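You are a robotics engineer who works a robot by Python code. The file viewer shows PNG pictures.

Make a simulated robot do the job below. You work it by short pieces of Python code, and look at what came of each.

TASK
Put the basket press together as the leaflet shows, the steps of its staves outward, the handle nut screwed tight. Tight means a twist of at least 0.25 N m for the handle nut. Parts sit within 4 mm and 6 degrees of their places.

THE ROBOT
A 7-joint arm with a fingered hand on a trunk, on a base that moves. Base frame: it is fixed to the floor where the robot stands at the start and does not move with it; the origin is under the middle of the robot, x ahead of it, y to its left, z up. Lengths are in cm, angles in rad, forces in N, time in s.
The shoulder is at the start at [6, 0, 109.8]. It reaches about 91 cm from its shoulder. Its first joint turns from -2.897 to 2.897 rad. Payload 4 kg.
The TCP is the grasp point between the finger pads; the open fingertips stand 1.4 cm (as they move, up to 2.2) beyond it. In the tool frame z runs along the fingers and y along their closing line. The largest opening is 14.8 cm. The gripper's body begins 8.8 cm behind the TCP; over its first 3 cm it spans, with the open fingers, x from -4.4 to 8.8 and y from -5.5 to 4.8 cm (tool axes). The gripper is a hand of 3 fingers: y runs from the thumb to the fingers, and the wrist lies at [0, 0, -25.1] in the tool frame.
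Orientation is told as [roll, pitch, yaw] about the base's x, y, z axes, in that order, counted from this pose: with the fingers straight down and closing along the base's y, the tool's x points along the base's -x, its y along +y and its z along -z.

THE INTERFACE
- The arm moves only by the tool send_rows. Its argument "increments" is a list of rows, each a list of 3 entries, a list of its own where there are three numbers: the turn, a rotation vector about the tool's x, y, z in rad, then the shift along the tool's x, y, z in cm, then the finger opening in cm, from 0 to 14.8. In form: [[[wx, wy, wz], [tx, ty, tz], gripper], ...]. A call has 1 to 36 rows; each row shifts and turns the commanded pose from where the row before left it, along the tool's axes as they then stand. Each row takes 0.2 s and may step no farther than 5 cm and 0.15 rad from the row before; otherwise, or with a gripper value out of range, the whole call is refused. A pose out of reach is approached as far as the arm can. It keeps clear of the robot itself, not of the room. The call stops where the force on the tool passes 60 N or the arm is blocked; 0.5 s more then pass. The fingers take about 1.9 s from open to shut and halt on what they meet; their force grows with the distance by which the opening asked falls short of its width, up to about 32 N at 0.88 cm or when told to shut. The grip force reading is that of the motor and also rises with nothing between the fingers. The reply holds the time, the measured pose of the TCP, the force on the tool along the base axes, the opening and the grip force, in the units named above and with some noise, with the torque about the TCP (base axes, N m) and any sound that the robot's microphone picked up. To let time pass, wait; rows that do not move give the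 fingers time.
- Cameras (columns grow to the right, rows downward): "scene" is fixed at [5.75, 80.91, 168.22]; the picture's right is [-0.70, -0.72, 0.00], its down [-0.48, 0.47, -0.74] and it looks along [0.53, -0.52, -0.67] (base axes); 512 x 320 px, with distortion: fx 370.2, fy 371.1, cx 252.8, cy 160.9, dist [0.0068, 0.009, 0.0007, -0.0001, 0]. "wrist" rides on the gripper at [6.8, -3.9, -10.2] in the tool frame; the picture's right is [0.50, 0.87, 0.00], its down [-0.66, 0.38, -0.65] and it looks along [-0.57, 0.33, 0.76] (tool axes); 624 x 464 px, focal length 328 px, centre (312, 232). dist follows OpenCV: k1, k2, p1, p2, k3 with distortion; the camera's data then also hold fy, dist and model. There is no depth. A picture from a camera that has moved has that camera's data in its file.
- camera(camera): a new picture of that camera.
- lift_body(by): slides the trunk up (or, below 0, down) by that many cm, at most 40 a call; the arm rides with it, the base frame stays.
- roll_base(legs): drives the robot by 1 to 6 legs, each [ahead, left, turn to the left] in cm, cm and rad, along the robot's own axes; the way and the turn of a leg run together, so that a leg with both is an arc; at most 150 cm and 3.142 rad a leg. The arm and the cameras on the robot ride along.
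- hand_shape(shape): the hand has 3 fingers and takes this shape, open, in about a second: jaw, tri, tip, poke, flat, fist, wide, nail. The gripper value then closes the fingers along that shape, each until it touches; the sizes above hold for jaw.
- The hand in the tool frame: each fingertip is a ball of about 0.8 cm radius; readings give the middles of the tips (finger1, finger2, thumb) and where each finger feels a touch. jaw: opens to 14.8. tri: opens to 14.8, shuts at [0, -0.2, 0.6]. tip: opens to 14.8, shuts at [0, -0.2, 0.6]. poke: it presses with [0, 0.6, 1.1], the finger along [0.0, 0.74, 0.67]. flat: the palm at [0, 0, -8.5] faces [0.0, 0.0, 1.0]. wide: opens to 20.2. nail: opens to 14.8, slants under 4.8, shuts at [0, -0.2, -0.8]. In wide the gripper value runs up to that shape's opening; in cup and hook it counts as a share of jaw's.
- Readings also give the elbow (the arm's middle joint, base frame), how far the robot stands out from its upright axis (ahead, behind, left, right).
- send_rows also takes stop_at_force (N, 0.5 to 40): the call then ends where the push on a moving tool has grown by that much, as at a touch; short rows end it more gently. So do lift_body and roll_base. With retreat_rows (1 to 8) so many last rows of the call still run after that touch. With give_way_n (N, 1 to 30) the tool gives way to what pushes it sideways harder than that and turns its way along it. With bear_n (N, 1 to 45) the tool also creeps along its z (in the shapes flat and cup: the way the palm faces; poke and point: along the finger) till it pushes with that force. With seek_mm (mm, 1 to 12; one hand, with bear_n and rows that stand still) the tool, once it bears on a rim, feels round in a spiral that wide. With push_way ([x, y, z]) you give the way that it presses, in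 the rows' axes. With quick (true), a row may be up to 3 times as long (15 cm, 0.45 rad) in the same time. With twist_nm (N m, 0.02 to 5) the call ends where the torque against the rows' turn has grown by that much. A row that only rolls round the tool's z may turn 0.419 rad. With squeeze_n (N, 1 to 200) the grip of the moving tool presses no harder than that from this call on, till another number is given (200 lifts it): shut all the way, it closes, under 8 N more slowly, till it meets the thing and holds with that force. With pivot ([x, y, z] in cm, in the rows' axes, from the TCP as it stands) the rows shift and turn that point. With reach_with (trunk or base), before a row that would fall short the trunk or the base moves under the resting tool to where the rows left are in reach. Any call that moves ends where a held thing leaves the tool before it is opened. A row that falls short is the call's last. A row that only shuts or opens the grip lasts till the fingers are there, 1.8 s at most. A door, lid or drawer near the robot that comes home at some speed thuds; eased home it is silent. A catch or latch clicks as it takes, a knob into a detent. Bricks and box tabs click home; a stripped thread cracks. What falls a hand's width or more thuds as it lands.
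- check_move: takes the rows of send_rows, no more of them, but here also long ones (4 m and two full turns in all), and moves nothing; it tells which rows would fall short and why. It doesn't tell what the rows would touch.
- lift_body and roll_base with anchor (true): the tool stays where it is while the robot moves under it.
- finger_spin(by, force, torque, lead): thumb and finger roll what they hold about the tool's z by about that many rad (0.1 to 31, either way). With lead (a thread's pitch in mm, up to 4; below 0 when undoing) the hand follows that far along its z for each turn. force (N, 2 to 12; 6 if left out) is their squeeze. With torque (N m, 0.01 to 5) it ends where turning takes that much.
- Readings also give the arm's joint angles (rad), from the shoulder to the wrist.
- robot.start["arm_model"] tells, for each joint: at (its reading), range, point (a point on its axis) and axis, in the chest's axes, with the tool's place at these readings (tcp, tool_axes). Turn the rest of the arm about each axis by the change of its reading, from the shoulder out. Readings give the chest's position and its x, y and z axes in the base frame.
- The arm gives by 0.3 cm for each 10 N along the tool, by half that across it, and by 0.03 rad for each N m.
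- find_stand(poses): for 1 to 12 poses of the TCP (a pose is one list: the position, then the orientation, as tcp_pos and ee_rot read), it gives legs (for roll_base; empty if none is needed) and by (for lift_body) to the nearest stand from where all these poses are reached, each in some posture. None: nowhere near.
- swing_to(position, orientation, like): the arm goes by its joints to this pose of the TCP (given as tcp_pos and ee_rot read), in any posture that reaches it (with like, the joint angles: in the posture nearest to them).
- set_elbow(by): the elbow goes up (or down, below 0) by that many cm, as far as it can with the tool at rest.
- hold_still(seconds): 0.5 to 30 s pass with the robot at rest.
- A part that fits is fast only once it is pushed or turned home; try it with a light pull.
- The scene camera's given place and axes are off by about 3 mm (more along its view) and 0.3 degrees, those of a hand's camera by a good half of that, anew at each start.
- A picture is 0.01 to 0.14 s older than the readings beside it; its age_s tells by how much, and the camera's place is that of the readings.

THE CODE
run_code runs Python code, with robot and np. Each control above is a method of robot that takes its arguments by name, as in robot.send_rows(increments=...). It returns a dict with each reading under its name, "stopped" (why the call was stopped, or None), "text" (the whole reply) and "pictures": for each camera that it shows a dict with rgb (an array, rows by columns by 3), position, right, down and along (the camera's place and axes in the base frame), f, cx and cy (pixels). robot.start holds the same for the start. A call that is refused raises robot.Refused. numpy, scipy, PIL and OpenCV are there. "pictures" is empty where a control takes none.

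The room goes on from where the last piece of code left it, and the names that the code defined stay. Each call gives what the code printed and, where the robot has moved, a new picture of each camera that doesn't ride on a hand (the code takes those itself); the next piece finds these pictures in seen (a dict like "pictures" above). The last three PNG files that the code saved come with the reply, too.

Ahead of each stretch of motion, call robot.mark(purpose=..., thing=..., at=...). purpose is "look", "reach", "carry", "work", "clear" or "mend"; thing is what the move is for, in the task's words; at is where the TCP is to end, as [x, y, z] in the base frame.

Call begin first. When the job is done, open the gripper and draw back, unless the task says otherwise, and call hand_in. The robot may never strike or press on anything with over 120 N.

Request:
begin()

```text
The code runs in /workdir/runs/start0.
time_s: 0.0
tcp_pos: [32.38, -13.59, 111.47]
ee_rot: [-0.001, 0.0, 0.001]
contact_force: [0.4, 1.3, -0.5]
ft_torque: [-0.01, 0.0, -0.02]
gripper_width: 14.79
grip_force: 0.0
shape: jaw
fingertips: [[7.12, 4.15, 0.6], [-7.12, 4.09, 0.57], [-0.02, -8.2, 0.6]]
joint angles: [-0.141, -0.202, -0.536, 2.072, -0.108, 1.246, -1.922]
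elbow: [2.66, -2.51, 143.3]
trunk travel left (down, up): [-53.3, 5.7]
robot x, y, heading: [0.09, -0.32, -0.003]
stands out: [40.6, 28.5, 32.7, 26.1]
chest position: [-0.09, 0.01, 109.82]
chest axes: [[1.0, 0.0, 0.0], [0.0, 1.0, 0.0], [0.0, 0.0, 1.0]]
at 0 s; pictures: scene
```

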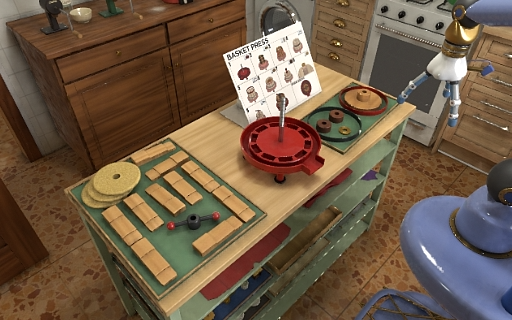

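```python
import numpy as np, cv2, json
from PIL import Image
print({k:(v if k not in('pictures',) else list(v)) for k,v in robot.start.items()})
s=robot.camera(camera='scene'); w=robot.camera(camera='wrist')
ps=s['pictures']['scene']; pw=w['pictures']['wrist']
print({k:v for k,v in ps.items() if k!='rgb'}); print({k:v for k,v in pw.items() if k!='rgb'})
Image.fromarray(ps['rgb']).resize((1536,960),Image.LANCZOS).save('s.png')
Image.fromarray(pw['rgb']).save('w.png')
```

```text
{'stopped': None, 'text': 'time_s: 0.0\ntcp_pos: [32.38, -13.59, 111.47]\nee_rot: [-0.001, 0.0, 0.001]\ncontact_force: [0.4, 1.3, -0.5]\nft_torque: [-0.01, 0.0, -0.02]\ngripper_width: 14.79\ngrip_force: 0.0\nshape: jaw\nfingertips: [[7.12, 4.15, 0.6], [-7.12, 4.09, 0.57], [-0.02, -8.2, 0.6]]\njoint angles: [-0.141, -0.202, -0.536, 2.072, -0.108, 1.246, -1.922]\nelbow: [2.66, -2.51, 143.3]\ntrunk travel left (down, up): [-53.3, 5.7]\nrobot x, y, heading: [0.09, -0.32, -0.003]\nstands out: [40.6, 28.5, 32.7, 26.1]\nchest position: [-0.09, 0.01, 109.82]\nchest axes: [[1.0, 0.0, 0.0], [0.0, 1.0, 0.0], [0.0, 0.0, 1.0]]', 'time_s': 0.0, 'tcp_pos': [32.38, -13.59, 111.47], 'ee_rot': [-0.001, 0.0, 0.001], 'contact_force': [0.4, 1.3, -0.5], 'ft_torque': [-0.01, 0.0, -0.02], 'gripper_width': 14.79, 'grip_force': 0.0, 'shape': 'jaw', 'fingertips': [[7.12, 4.15, 0.6], [-7.12, 4.09, 0.57], [-0.02, -8.2, 0.6]], 'joint angles': [-0.141, -0.202, -0.536, 2.072, -0.108, 1.246, -1.922], 'elbow': [2.66, -2.51, 143.3], 'trunk travel left (down, up)': [-53.3, 5.7], 'robot x, y, heading': [0.09, -0.32, -0.003], 'stands out': [40.6, 28.5, 32.7, 26.1], 'chest position': [-0.09, 0.01, 109.82], 'chest axes': [[1.0, 0.0, 0.0], [0.0, 1.0, 0.0], [0.0, 0.0, 1.0]], 'pictures': ['scene', 'wrist'], 'arm_model': {'at': [-0.14172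, -0.20176, -0.53564, 2.07136, -0.10804, 1.24617, -1.92143], 'range': [[-2.86234, 2.86234], [-1.46608, 2.05949], [-2.56563, 2.56563], [0.03491, 2.56563], [-2.86234, 2.86234], [-2.00713, 2.00713], [-3.00197, 3.00197]], 'point': [[6.0, 0.0, -16.17], [6.0, 0.0, 0.02], [4.0, -0.29, 9.91], [2.63, -2.37, 33.63], [12.8, -6.5, 33.76], [32.37, -13.66, 26.75], [32.37, -13.66, 19.75]], 'axis': [[0.0, 0.0, -1.0], [-0.1412, 0.99, 0.0], [-0.1983, -0.0283, 0.9797], [0.3737, 0.9219, 0.1023], [0.8901, -0.3254, -0.3191], [0.3434, 0.9392, 0.0002], [0.0, 0.0002, -1.0]], 'slides': [False, False, False, False, False, False, False], 'tcp': [32.37, -13.65, 1.68], 'tool_axes': [[-1.0, 0.0, 0.0], [0.0, 1.0, 0.0002], [0.0, 0.0002, -1.0]]}}
{'position': array([  5.75,  80.91, 168.22]), 'right': array([-0.6966, -0.7174,  0.    ]), 'down': array([-0.4802,  0.4663, -0.743 ]), 'along': array([ 0.533 , -0.5176, -0.6693]), 'f': 370.2, 'cx': 252.8, 'cy': 160.9, 'fy': 371.1, 'dist': array([ 0.0068,  0.009 ,  0.0007, -0.0001,  0.    ]), 'model': 'radial', 'age_s': 0.033}
{'position': array([ 25.69, -17.59, 121.67]), 'right': array([-5.00e-01,  8.66e-01,  4.00e-04]), 'down': array([0.6548, 0.3777, 0.6547]), 'along': array([ 0.5668,  0.3276, -0.7559]), 'f': 328.4, 'cx': 312.0, 'cy': 232.0, 'age_s': 0.033}
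at 0 s; pictures: s.png, w.png
```

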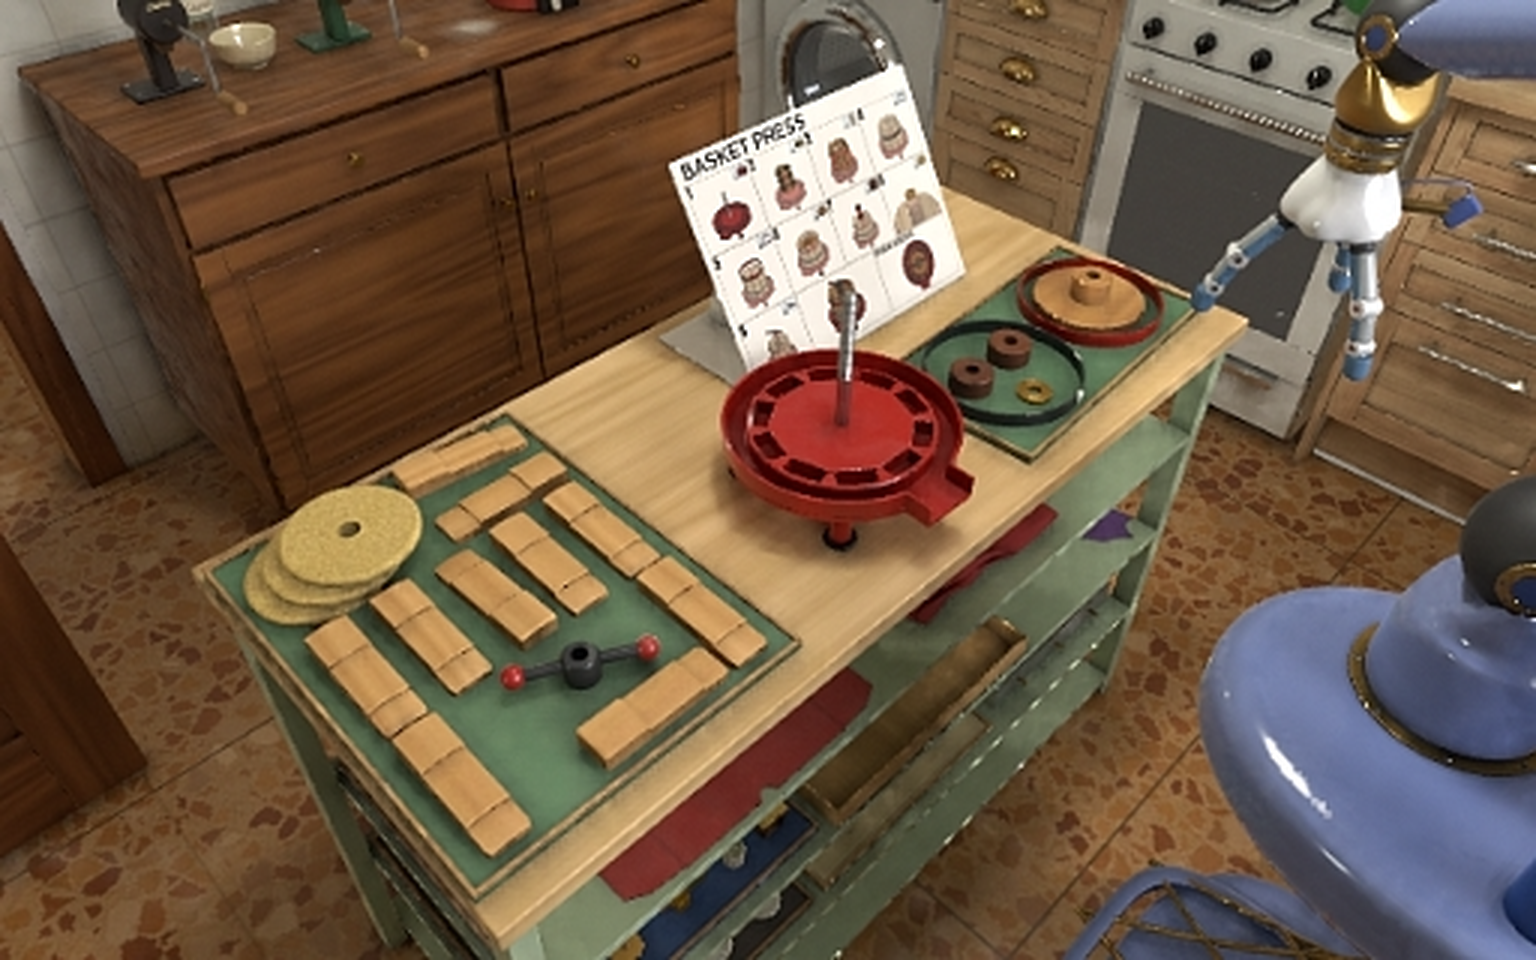

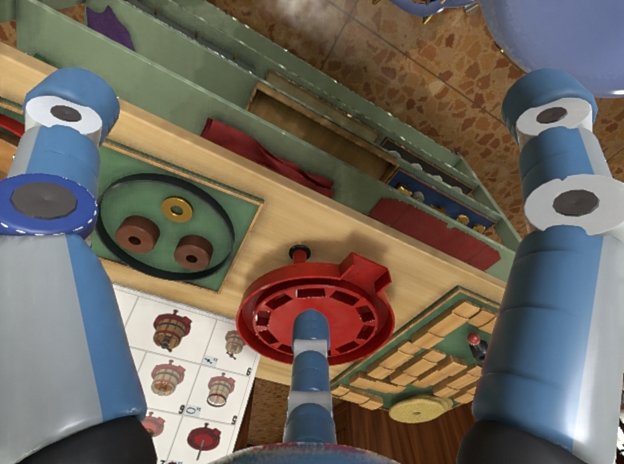

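```python
from scipy.spatial.transform import Rotation as Ro
def grab(cam,n=6):
    acc=None
    for i in range(n):
        p=robot.camera(camera=cam)['pictures'][cam]
        a=p['rgb'].astype(float); acc=a if acc is None else acc+a
    p=dict(p); p['rgb']=np.clip(acc/n+.5,0,255).astype(np.uint8); return p
def KD(p):
    K=np.array([[p['f'],0,p['cx']],[0,p.get('fy',p['f']),p['cy']],[0,0,1.]])
    return K,np.array(p.get('dist',np.zeros(5)),float)
def camR(p):
    R=np.array([p['right'],p['down'],p['along']],float)
    u,_,vt=np.linalg.svd(R); return u@vt
def ray(p,uv):
    K,D=KD(p); n=cv2.undistortPoints(np.array([[uv]],float),K,D)[0,0]
    d=camR(p).T@np.array([n[0],n[1],1.]); return np.array(p['position'],float),d/np.linalg.norm(d)
def onz(p,uv,z):
    o,d=ray(p,uv); return o+d*(z-o[2])/d[2]
def proj(p,P):
    K,D=KD(p); P=np.atleast_2d(np.array(P,float)); Q=(P-p['position'])@camR(p).T
    return cv2.projectPoints(Q,np.zeros(3),np.zeros(3),K,D)[0][:,0]
def tri(*obs):
    A=np.zeros((3,3));b=np.zeros(3);rs=[ray(p,uv) for p,uv in obs]
    for o,d in rs:
        M=np.eye(3)-np.outer(d,d);A+=M;b+=M@o
    X=np.linalg.solve(A,b)
    return X.round(2),[round(float(np.linalg.norm(np.cross(X-o,d))),2) for o,d in rs]
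def crop(p,box,sc,name,grid=True,pts=None,step=None):
    x0,y0,x1,y1=box
    im=np.array(Image.fromarray(p['rgb'][y0:y1,x0:x1]).resize((int((x1-x0)*sc),int((y1-y0)*sc)),Image.BICUBIC))
    if grid:
        st=step or (10 if sc>=6 else 20)
        for x in range((x0+st-1)//st*st,x1,st):
            X=int((x-x0+.5)*sc);cv2.line(im,(X,0),(X,8),(255,255,0),1);cv2.putText(im,str(x),(X-12,20),0,.38,(255,255,0),1)
        for y in range((y0+st-1)//st*st,y1,st):
            Y=int((y-y0+.5)*sc);cv2.line(im,(0,Y),(8,Y),(255,255,0),1);cv2.putText(im,str(y),(10,Y+4),0,.38,(255,255,0),1)
    if pts is not None:
        for u,v in pts:
            if abs(u)<5000 and abs(v)<5000: cv2.circle(im,(int((u-x0+.5)*sc),int((v-y0+.5)*sc)),2,(0,255,255),-1)
    Image.fromarray(im).save(name)
S0=grab('scene',16); W0=grab('wrist',16)
crop(S0,(210,10,340,140),9,'a.png')
im=Image.fromarray(W0['rgb'][270:464,90:290]).rotate(180).resize((1200,1164),Image.BICUBIC);im.save('b.png')
crop(W0,(60,140,520,440),3,'c.png')
```

```text
at 0 s; pictures: a.png, b.png, c.png
```

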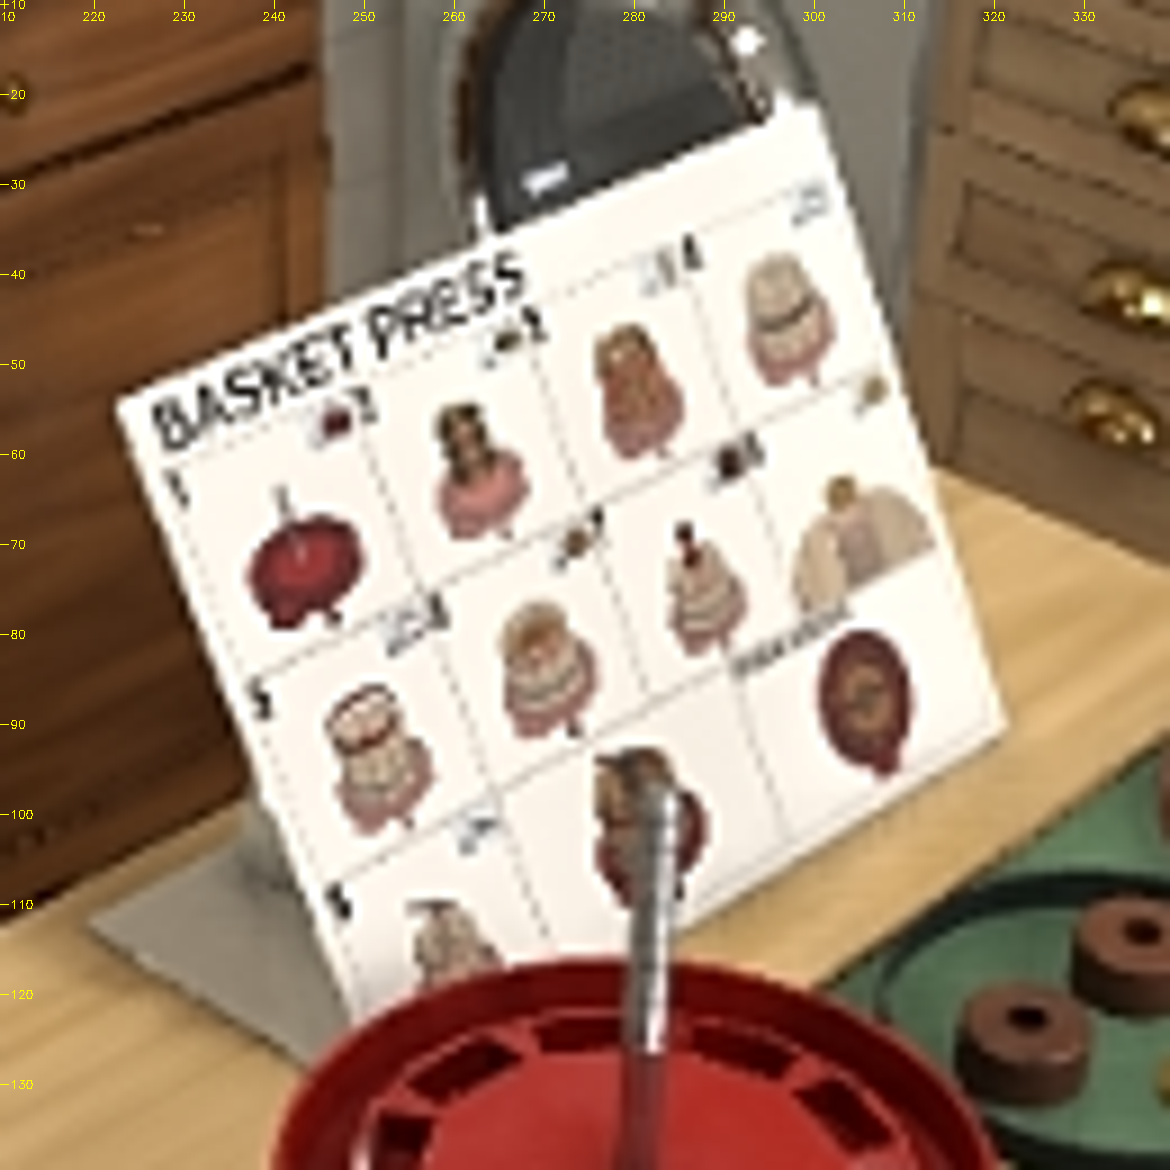

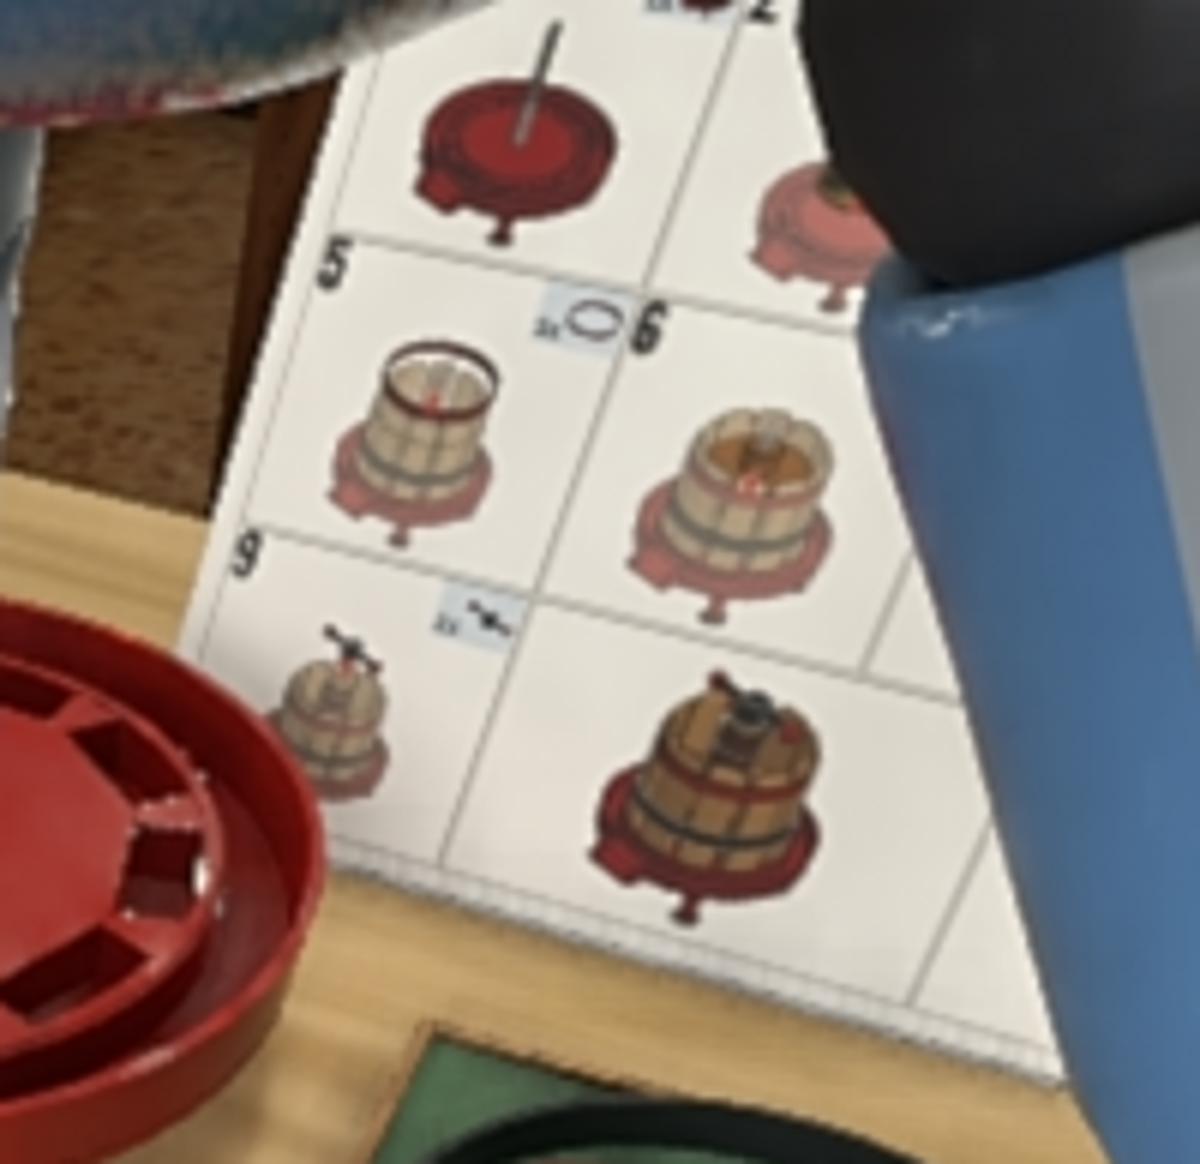

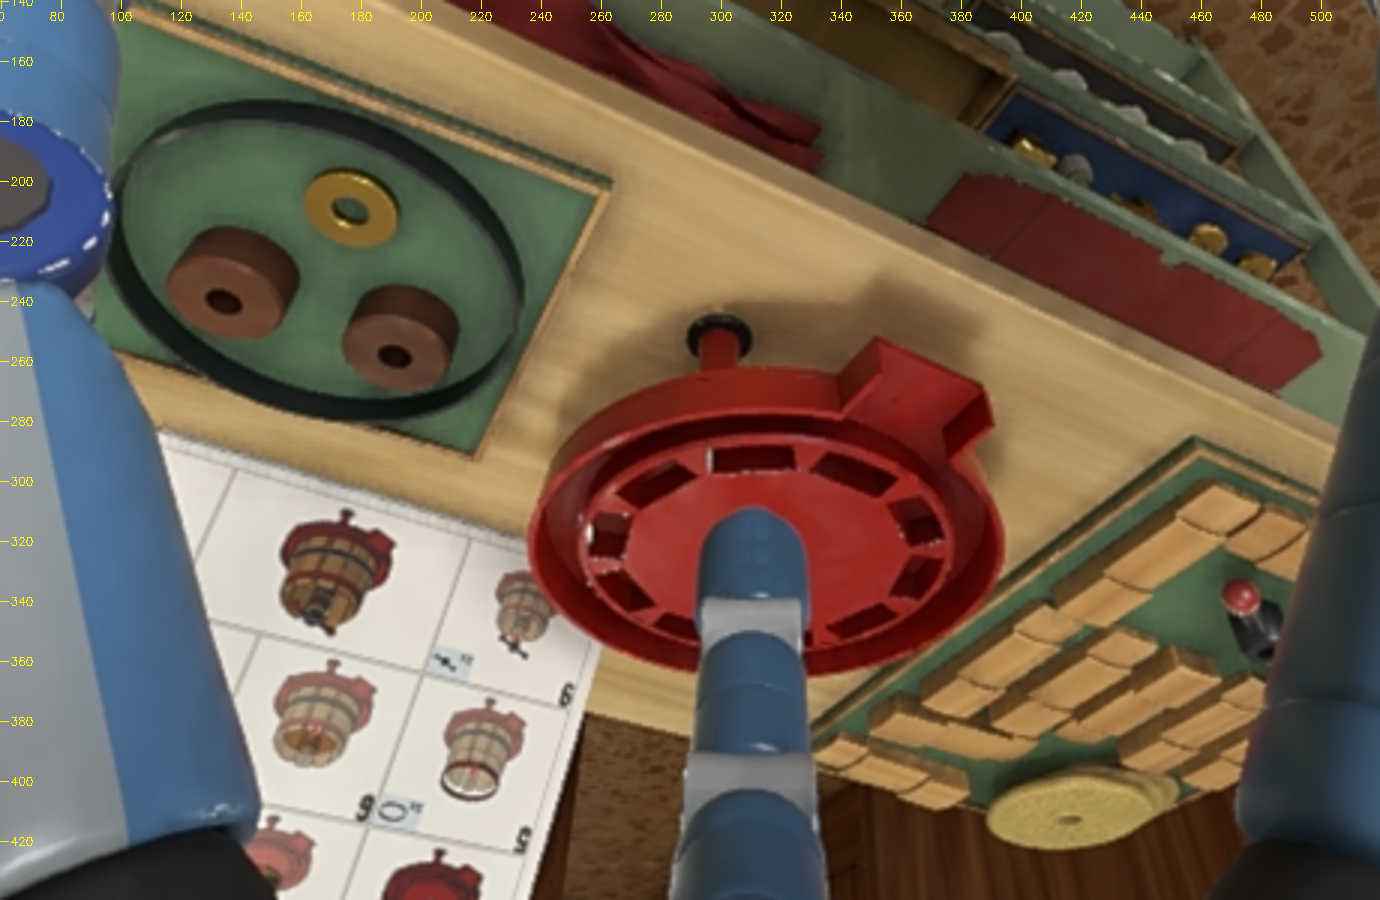

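```python
crop(S0,(60,130,200,240),9,'a.png')
crop(S0,(130,170,280,305),9,'b.png')
crop(S0,(230,70,420,195),7,'c.png')
```

```text
at 0 s; pictures: a.png, b.png, c.png
```

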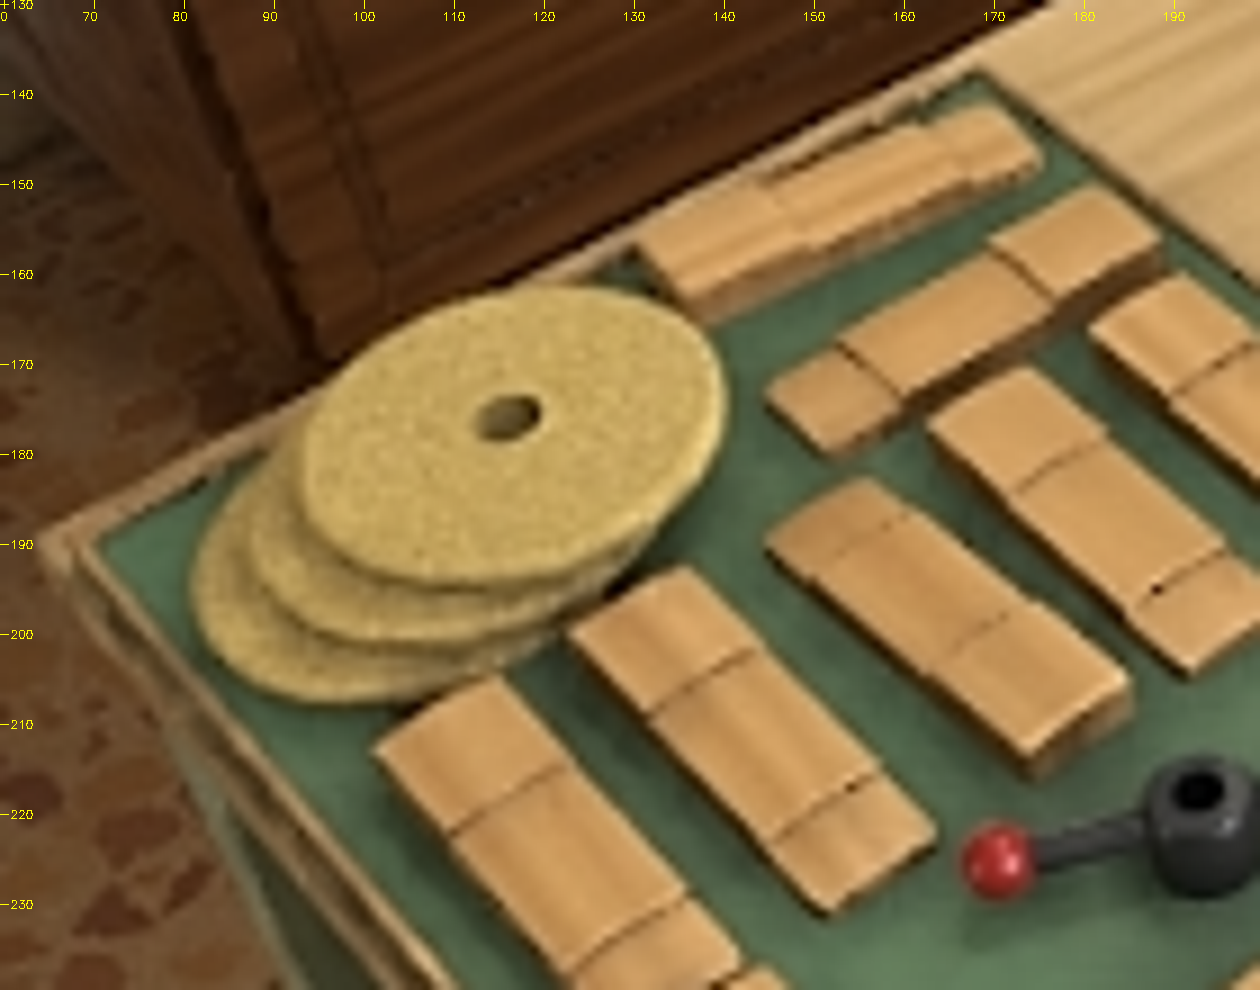

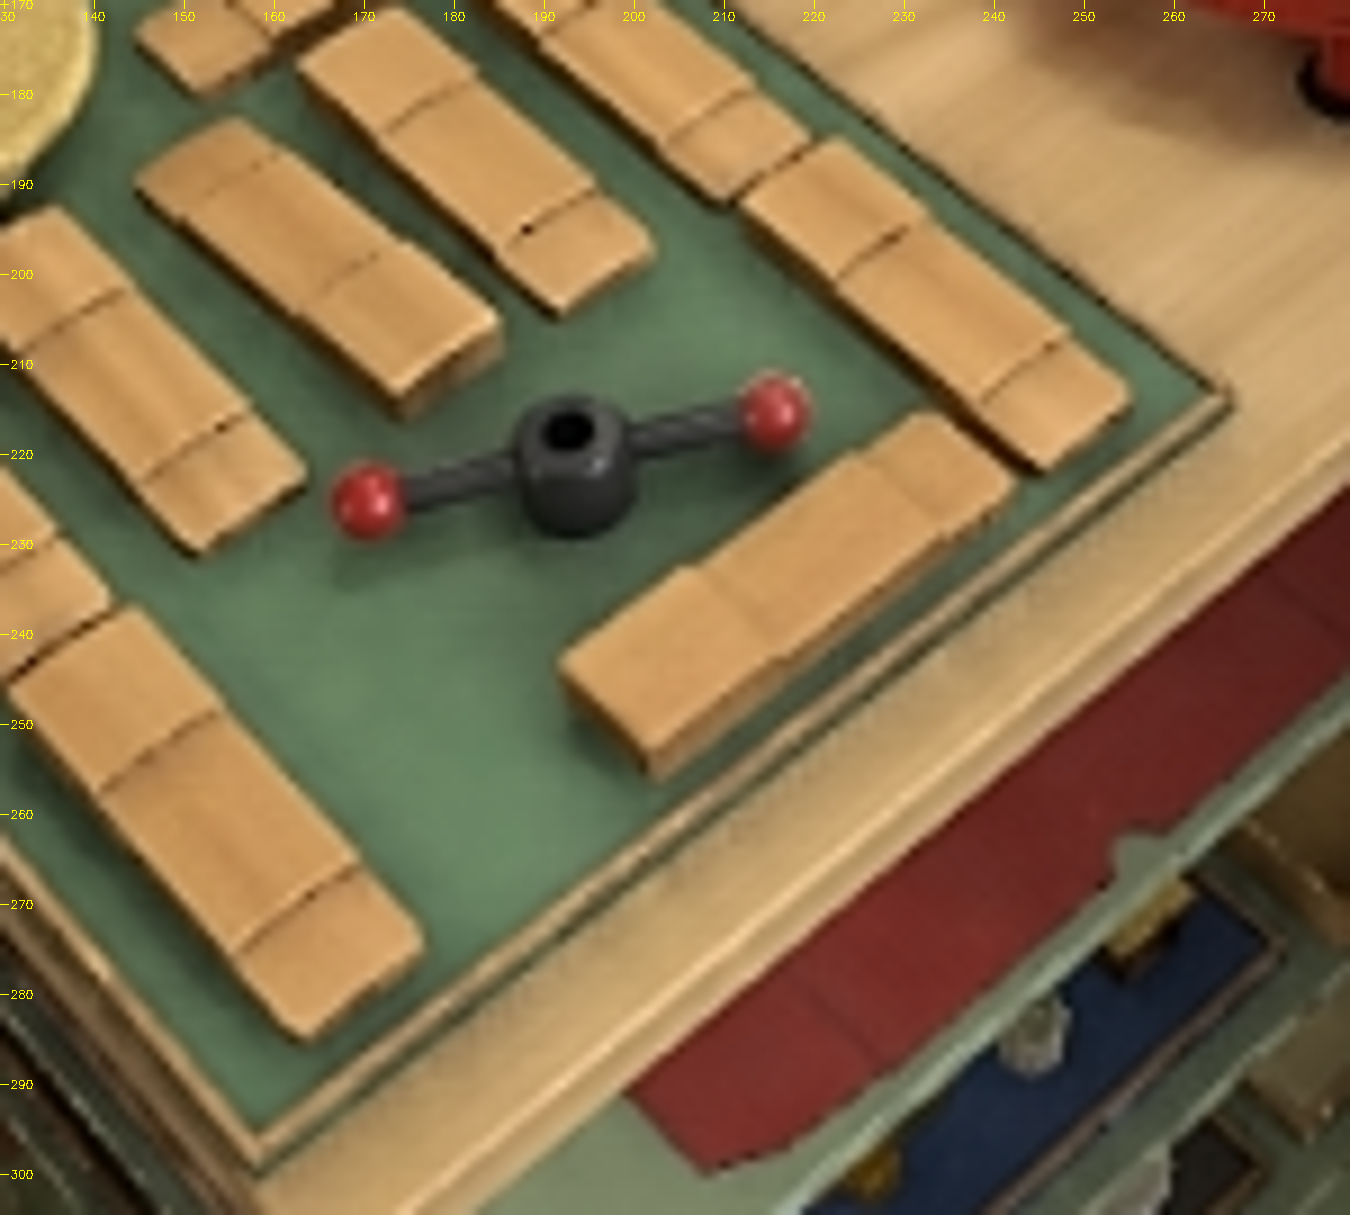

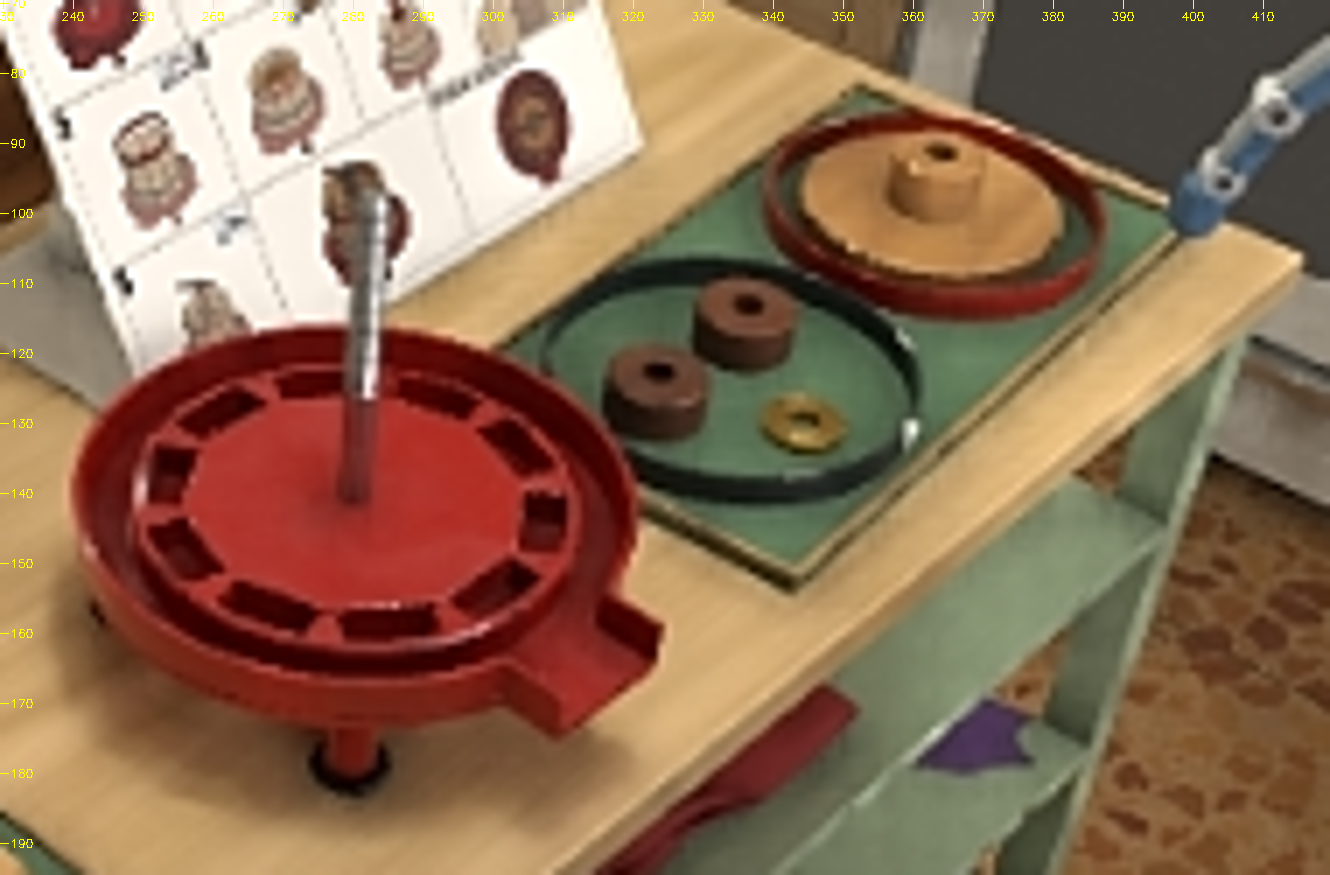

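```python
def w3(x,y): return (60+x/3-.5,140+y/3-.5)
def c7(x,y): return (230+x/7-.5,70+y/7-.5)
def a9(x,y): return (60+x/9-.5,130+y/9-.5)
def b9(x,y): return (130+x/9-.5,170+y/9-.5)
for n,a,b in [('washer',c7(805,421),w3(351,209)),('blk1',c7(659,372),w3(395,355)),('blk2',c7(748,304),w3(223,300)),
 ('traycorner',c7(795,582),w3(612,184)),('tray2',b9(1230,393),w3(1195,438)),('mat',a9(509,418),w3(1070,820)),('ball',b9(775,412),w3(1241,596)),
 ('spout1',c7(558,737),w3(993,424)),('spout2',c7(662,626),w3(878,338))]:
    print(n,tri((S0,a),(W0,b)))
```

```text
washer (array([ 60.62, -20.34,  84.09]), [0.62, 0.62])
blk1 (array([ 67.17, -15.75,  86.12]), [0.67, 0.67])
blk2 (array([ 67.66, -24.25,  86.1 ]), [0.69, 0.69])
traycorner (array([53.55, -9.91, 83.44]), [0.67, 0.67])
tray2 (array([53.31, 28.68, 83.19]), [0.71, 0.71])
mat (array([94.19, 54.06, 87.13]), [0.63, 0.63])
ball (array([61.81, 40.99, 85.49]), [0.48, 0.48])
spout1 (array([52.41, 11.59, 89.06]), [0.2, 0.2])
spout2 (array([52.02,  3.5 , 89.17]), [1.23, 1.23])
at 0 s; pictures: none, as the robot has not moved
```

```python
def ortho(p,xr,yr,z,res,name=None,step=5,pts=None):
    # up = +x, left = +y
    xs=np.arange(xr[1],xr[0],-1/res); ys=np.arange(yr[1],yr[0],-1/res)
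    X,Y=np.meshgrid(xs,ys,indexing='ij'); P=np.stack([X,Y,np.full_like(X,z)],-1).reshape(-1,3)
    Q=(P-p['position'])@camR(p).T; K,D=KD(p)
    x=Q[:,0]/Q[:,2]; y=Q[:,1]/Q[:,2]; r2=x*x+y*y; k=1+D[0]*r2+D[1]*r2*r2
    xd=x*k+2*D[2]*x*y+D[3]*(r2+2*x*x); yd=y*k+D[2]*(r2+2*y*y)+2*D[3]*x*y
    u=(K[0,0]*xd+K[0,2]); v=(K[1,1]*yd+K[1,2]); u[Q[:,2]<=0]=-99
    im=cv2.remap(p['rgb'],u.reshape(X.shape).astype(np.float32),v.reshape(X.shape).astype(np.float32),cv2.INTER_CUBIC)
    if name:
        o=im.copy()
        for x in np.arange(np.ceil(xr[0]/step)*step,xr[1],step):
            r=int(round((xr[1]-x)*res)); cv2.line(o,(0,r),(12,r),(255,255,0),1); cv2.putText(o,'%g'%x,(14,r+4),0,.4,(255,255,0),1)
            for y in np.arange(np.ceil(yr[0]/step)*step,yr[1],step):
                c=int(round((yr[1]-y)*res)); cv2.drawMarker(o,(c,r),(255,255,255),cv2.MARKER_CROSS,5,1)
        for y in np.arange(np.ceil(yr[0]/step)*step,yr[1],step):
            c=int(round((yr[1]-y)*res)); cv2.line(o,(c,0),(c,10),(255,255,0),1); cv2.putText(o,'%g'%y,(c-8,22),0,.4,(255,255,0),1)
        if pts is not None:
            for q in pts: cv2.circle(o,(int(round((yr[1]-q[1])*res)),int(round((xr[1]-q[0])*res))),2,(0,255,255),-1)
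        Image.fromarray(o).save(name)
    return im
ortho(S0,(44,108),(22,72),84.7,18,'a.png');
ortho(S0,(44,108),(-60,30),84.2,15,'b.png');
ortho(S0,(48,88),(-12,28),91,24,'c.png');
```

```text
at 0 s; pictures: a.png, b.png, c.png
```

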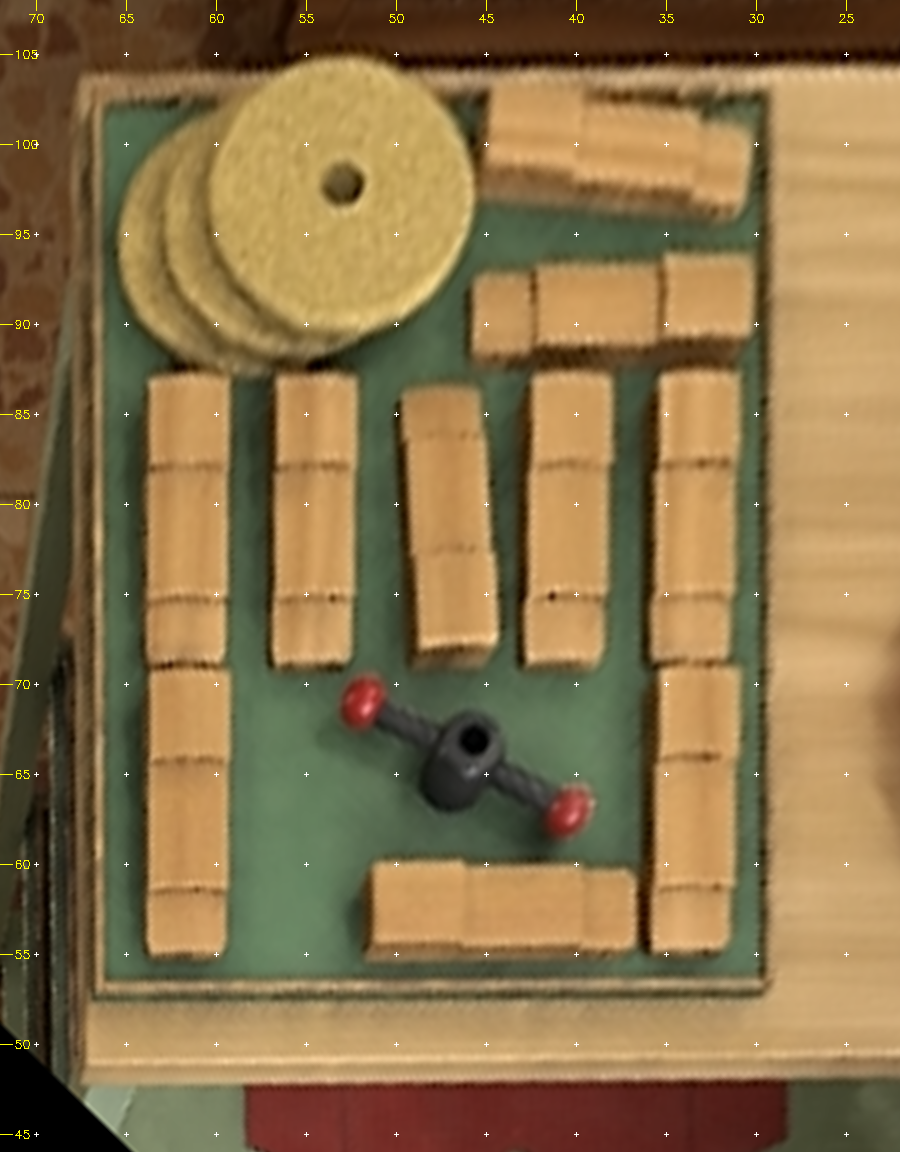

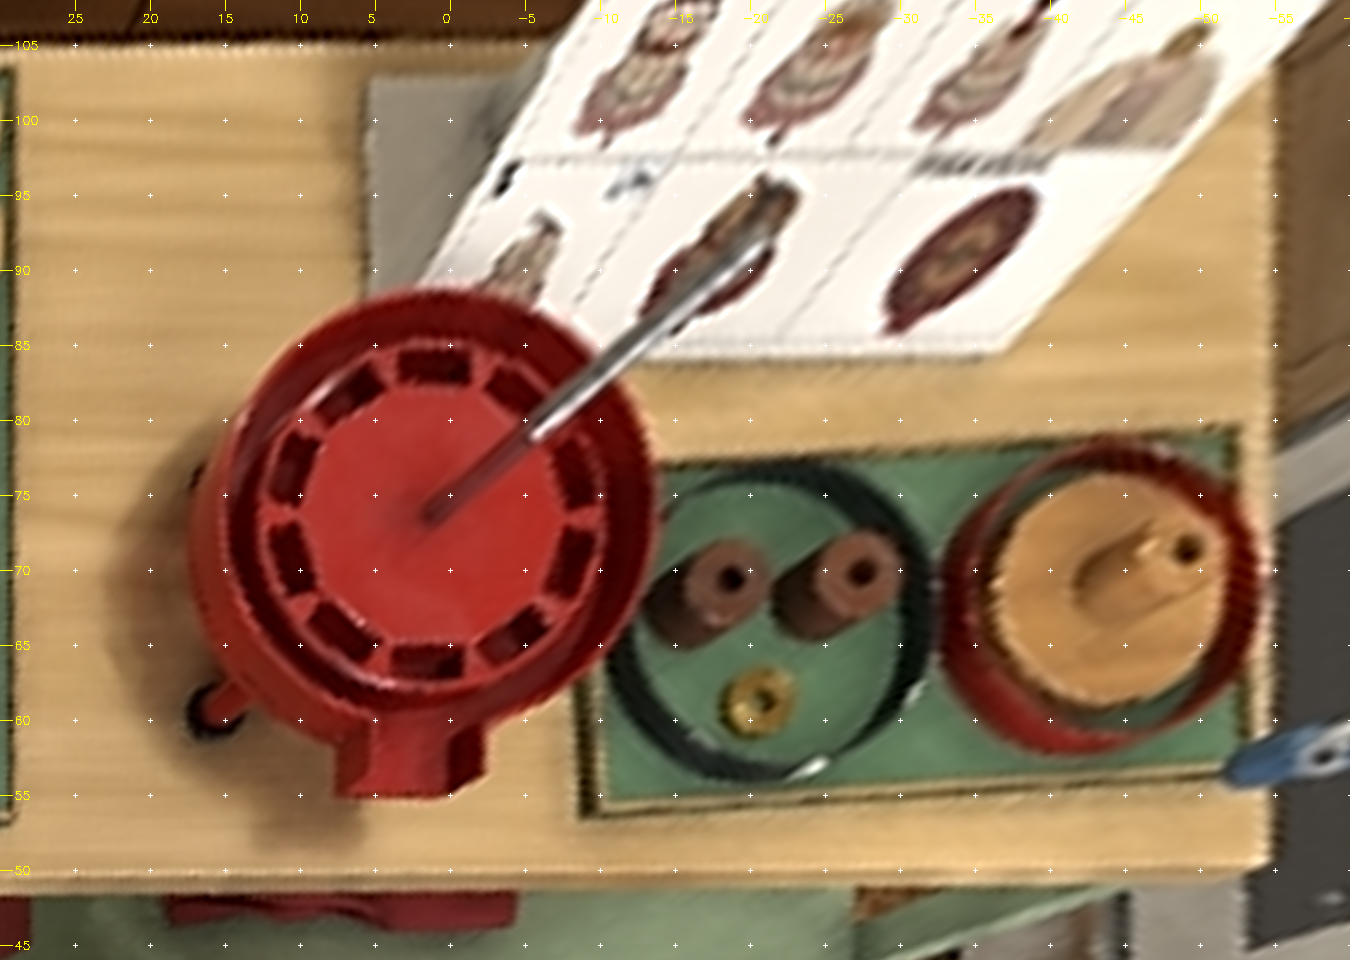

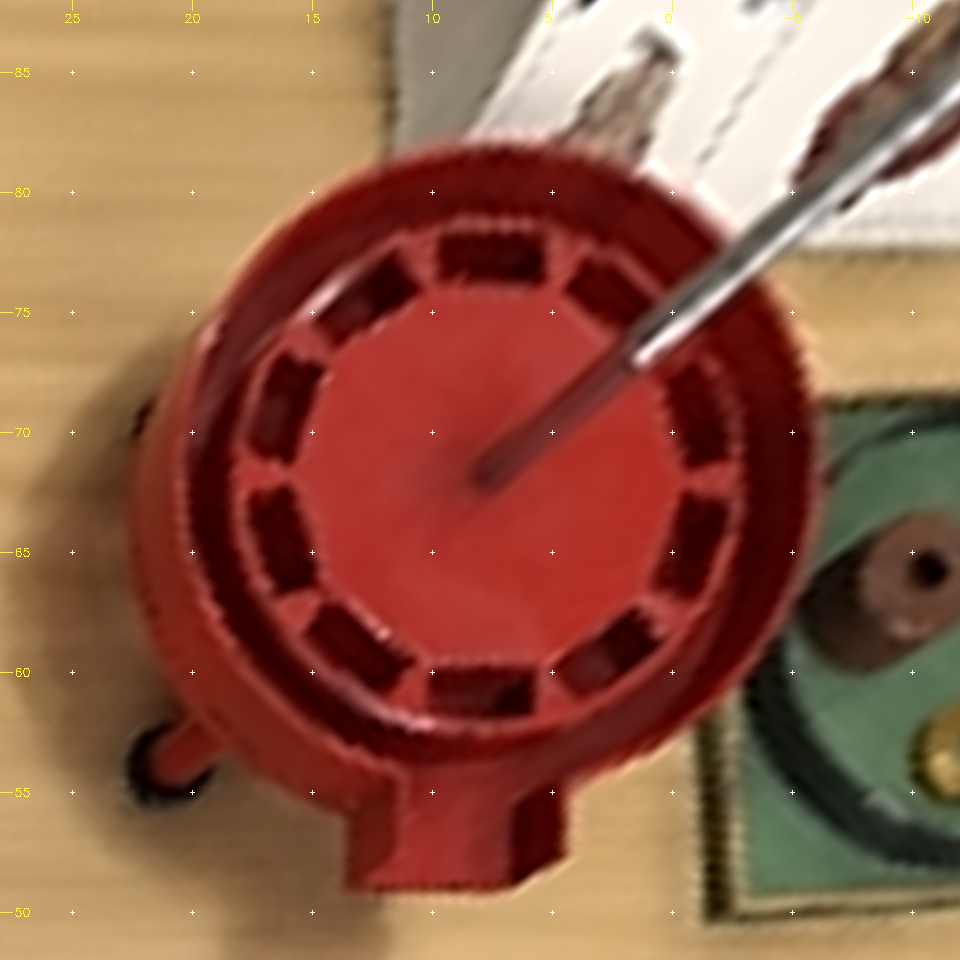

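```python
AM=robot.start['arm_model']
AX=np.array(AM['axis']);AX/=np.linalg.norm(AX,axis=1)[:,None];PT=np.array(AM['point']);Q0=np.array(AM['at']);RNG=np.array(AM['range'])
TA=np.array(AM['tool_axes']).T;TC=np.array(AM['tcp'])
def rod(a,t):
    K=np.array([[0,-a[2],a[1]],[a[2],0,-a[0]],[-a[1],a[0],0]]);return np.eye(3)+np.sin(t)*K+(1-np.cos(t))*K@K
def fk(q,full=False):
    R=np.eye(3);t=np.zeros(3);ax=[];pt=[]
    for i in range(7):
        ax.append(R@AX[i]);pt.append(R@PT[i]+t)
        Ri=rod(AX[i],q[i]-Q0[i]); t=t+R@(PT[i]-Ri@PT[i]); R=R@Ri
    p=R@TC+t;Rt=R@TA
    return (p,Rt,np.array(ax),np.array(pt)) if full else (p,Rt)
for q4 in (0.035,0.2,0.4,0.6):
    q=np.zeros(7);q[3]=q4;p,R,ax,pt=fk(q,True);print(q4,np.linalg.norm(pt[5]-pt[1]))
p,R,ax,pt=fk(np.zeros(7),True);print(p.round(2),R.round(2),ax.round(2),pt.round(2),sep='\n')
for P in ([94,54,86.5],[99,38,84.5]):
    print(robot.find_stand(poses=[P+[0,0,0]])['text'])
print(robot.find_stand(poses=[[94,54,86.5,0,0,0],[68,7.6,112,0,0,0]])['text'])
ortho(S0,(-40,230),(-120,160),0,4,'a.png',step=20);
ortho(W0,(-20,100),(-60,60),10,8,'b.png',step=10);
crop(S0,(340,130,512,320),6,'c.png')
```

```text
0.035 66.12277888036736
0.2 66.40420917007037
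0.4 66.14003233997306
0.6 65.21527021928686
[ 6.00e+00 -1.00e-02  9.11e+01]
[[-0. -1.  0.]
 [ 1. -0. -0.]
 [ 0.  0.  1.]]
[[ 0.  0. -1.]
 [ 0.  1.  0.]
 [ 0. -0.  1.]
 [ 0.  1.  0.]
 [ 0. -0.  1.]
 [ 0.  1.  0.]
 [ 0. -0.  1.]]
[[ 6.000e+00  0.000e+00 -1.617e+01]
 [ 6.000e+00  0.000e+00  2.000e-02]
 [ 6.000e+00 -0.000e+00  1.011e+01]
 [ 9.650e+00 -1.000e-02  3.368e+01]
 [ 6.010e+00 -0.000e+00  4.404e+01]
 [ 6.000e+00 -1.000e-02  6.603e+01]
 [ 6.000e+00 -1.000e-02  7.303e+01]]
legs: [[60.0, 97.5, 0.0]]
by: 0.0
legs: [[90.0, 97.5, 0.0], [0.0, 0.0, -0.524]]
by: 0.0
legs: None
by: None
at 0 s; pictures: scene, a.png, b.png, c.png
```

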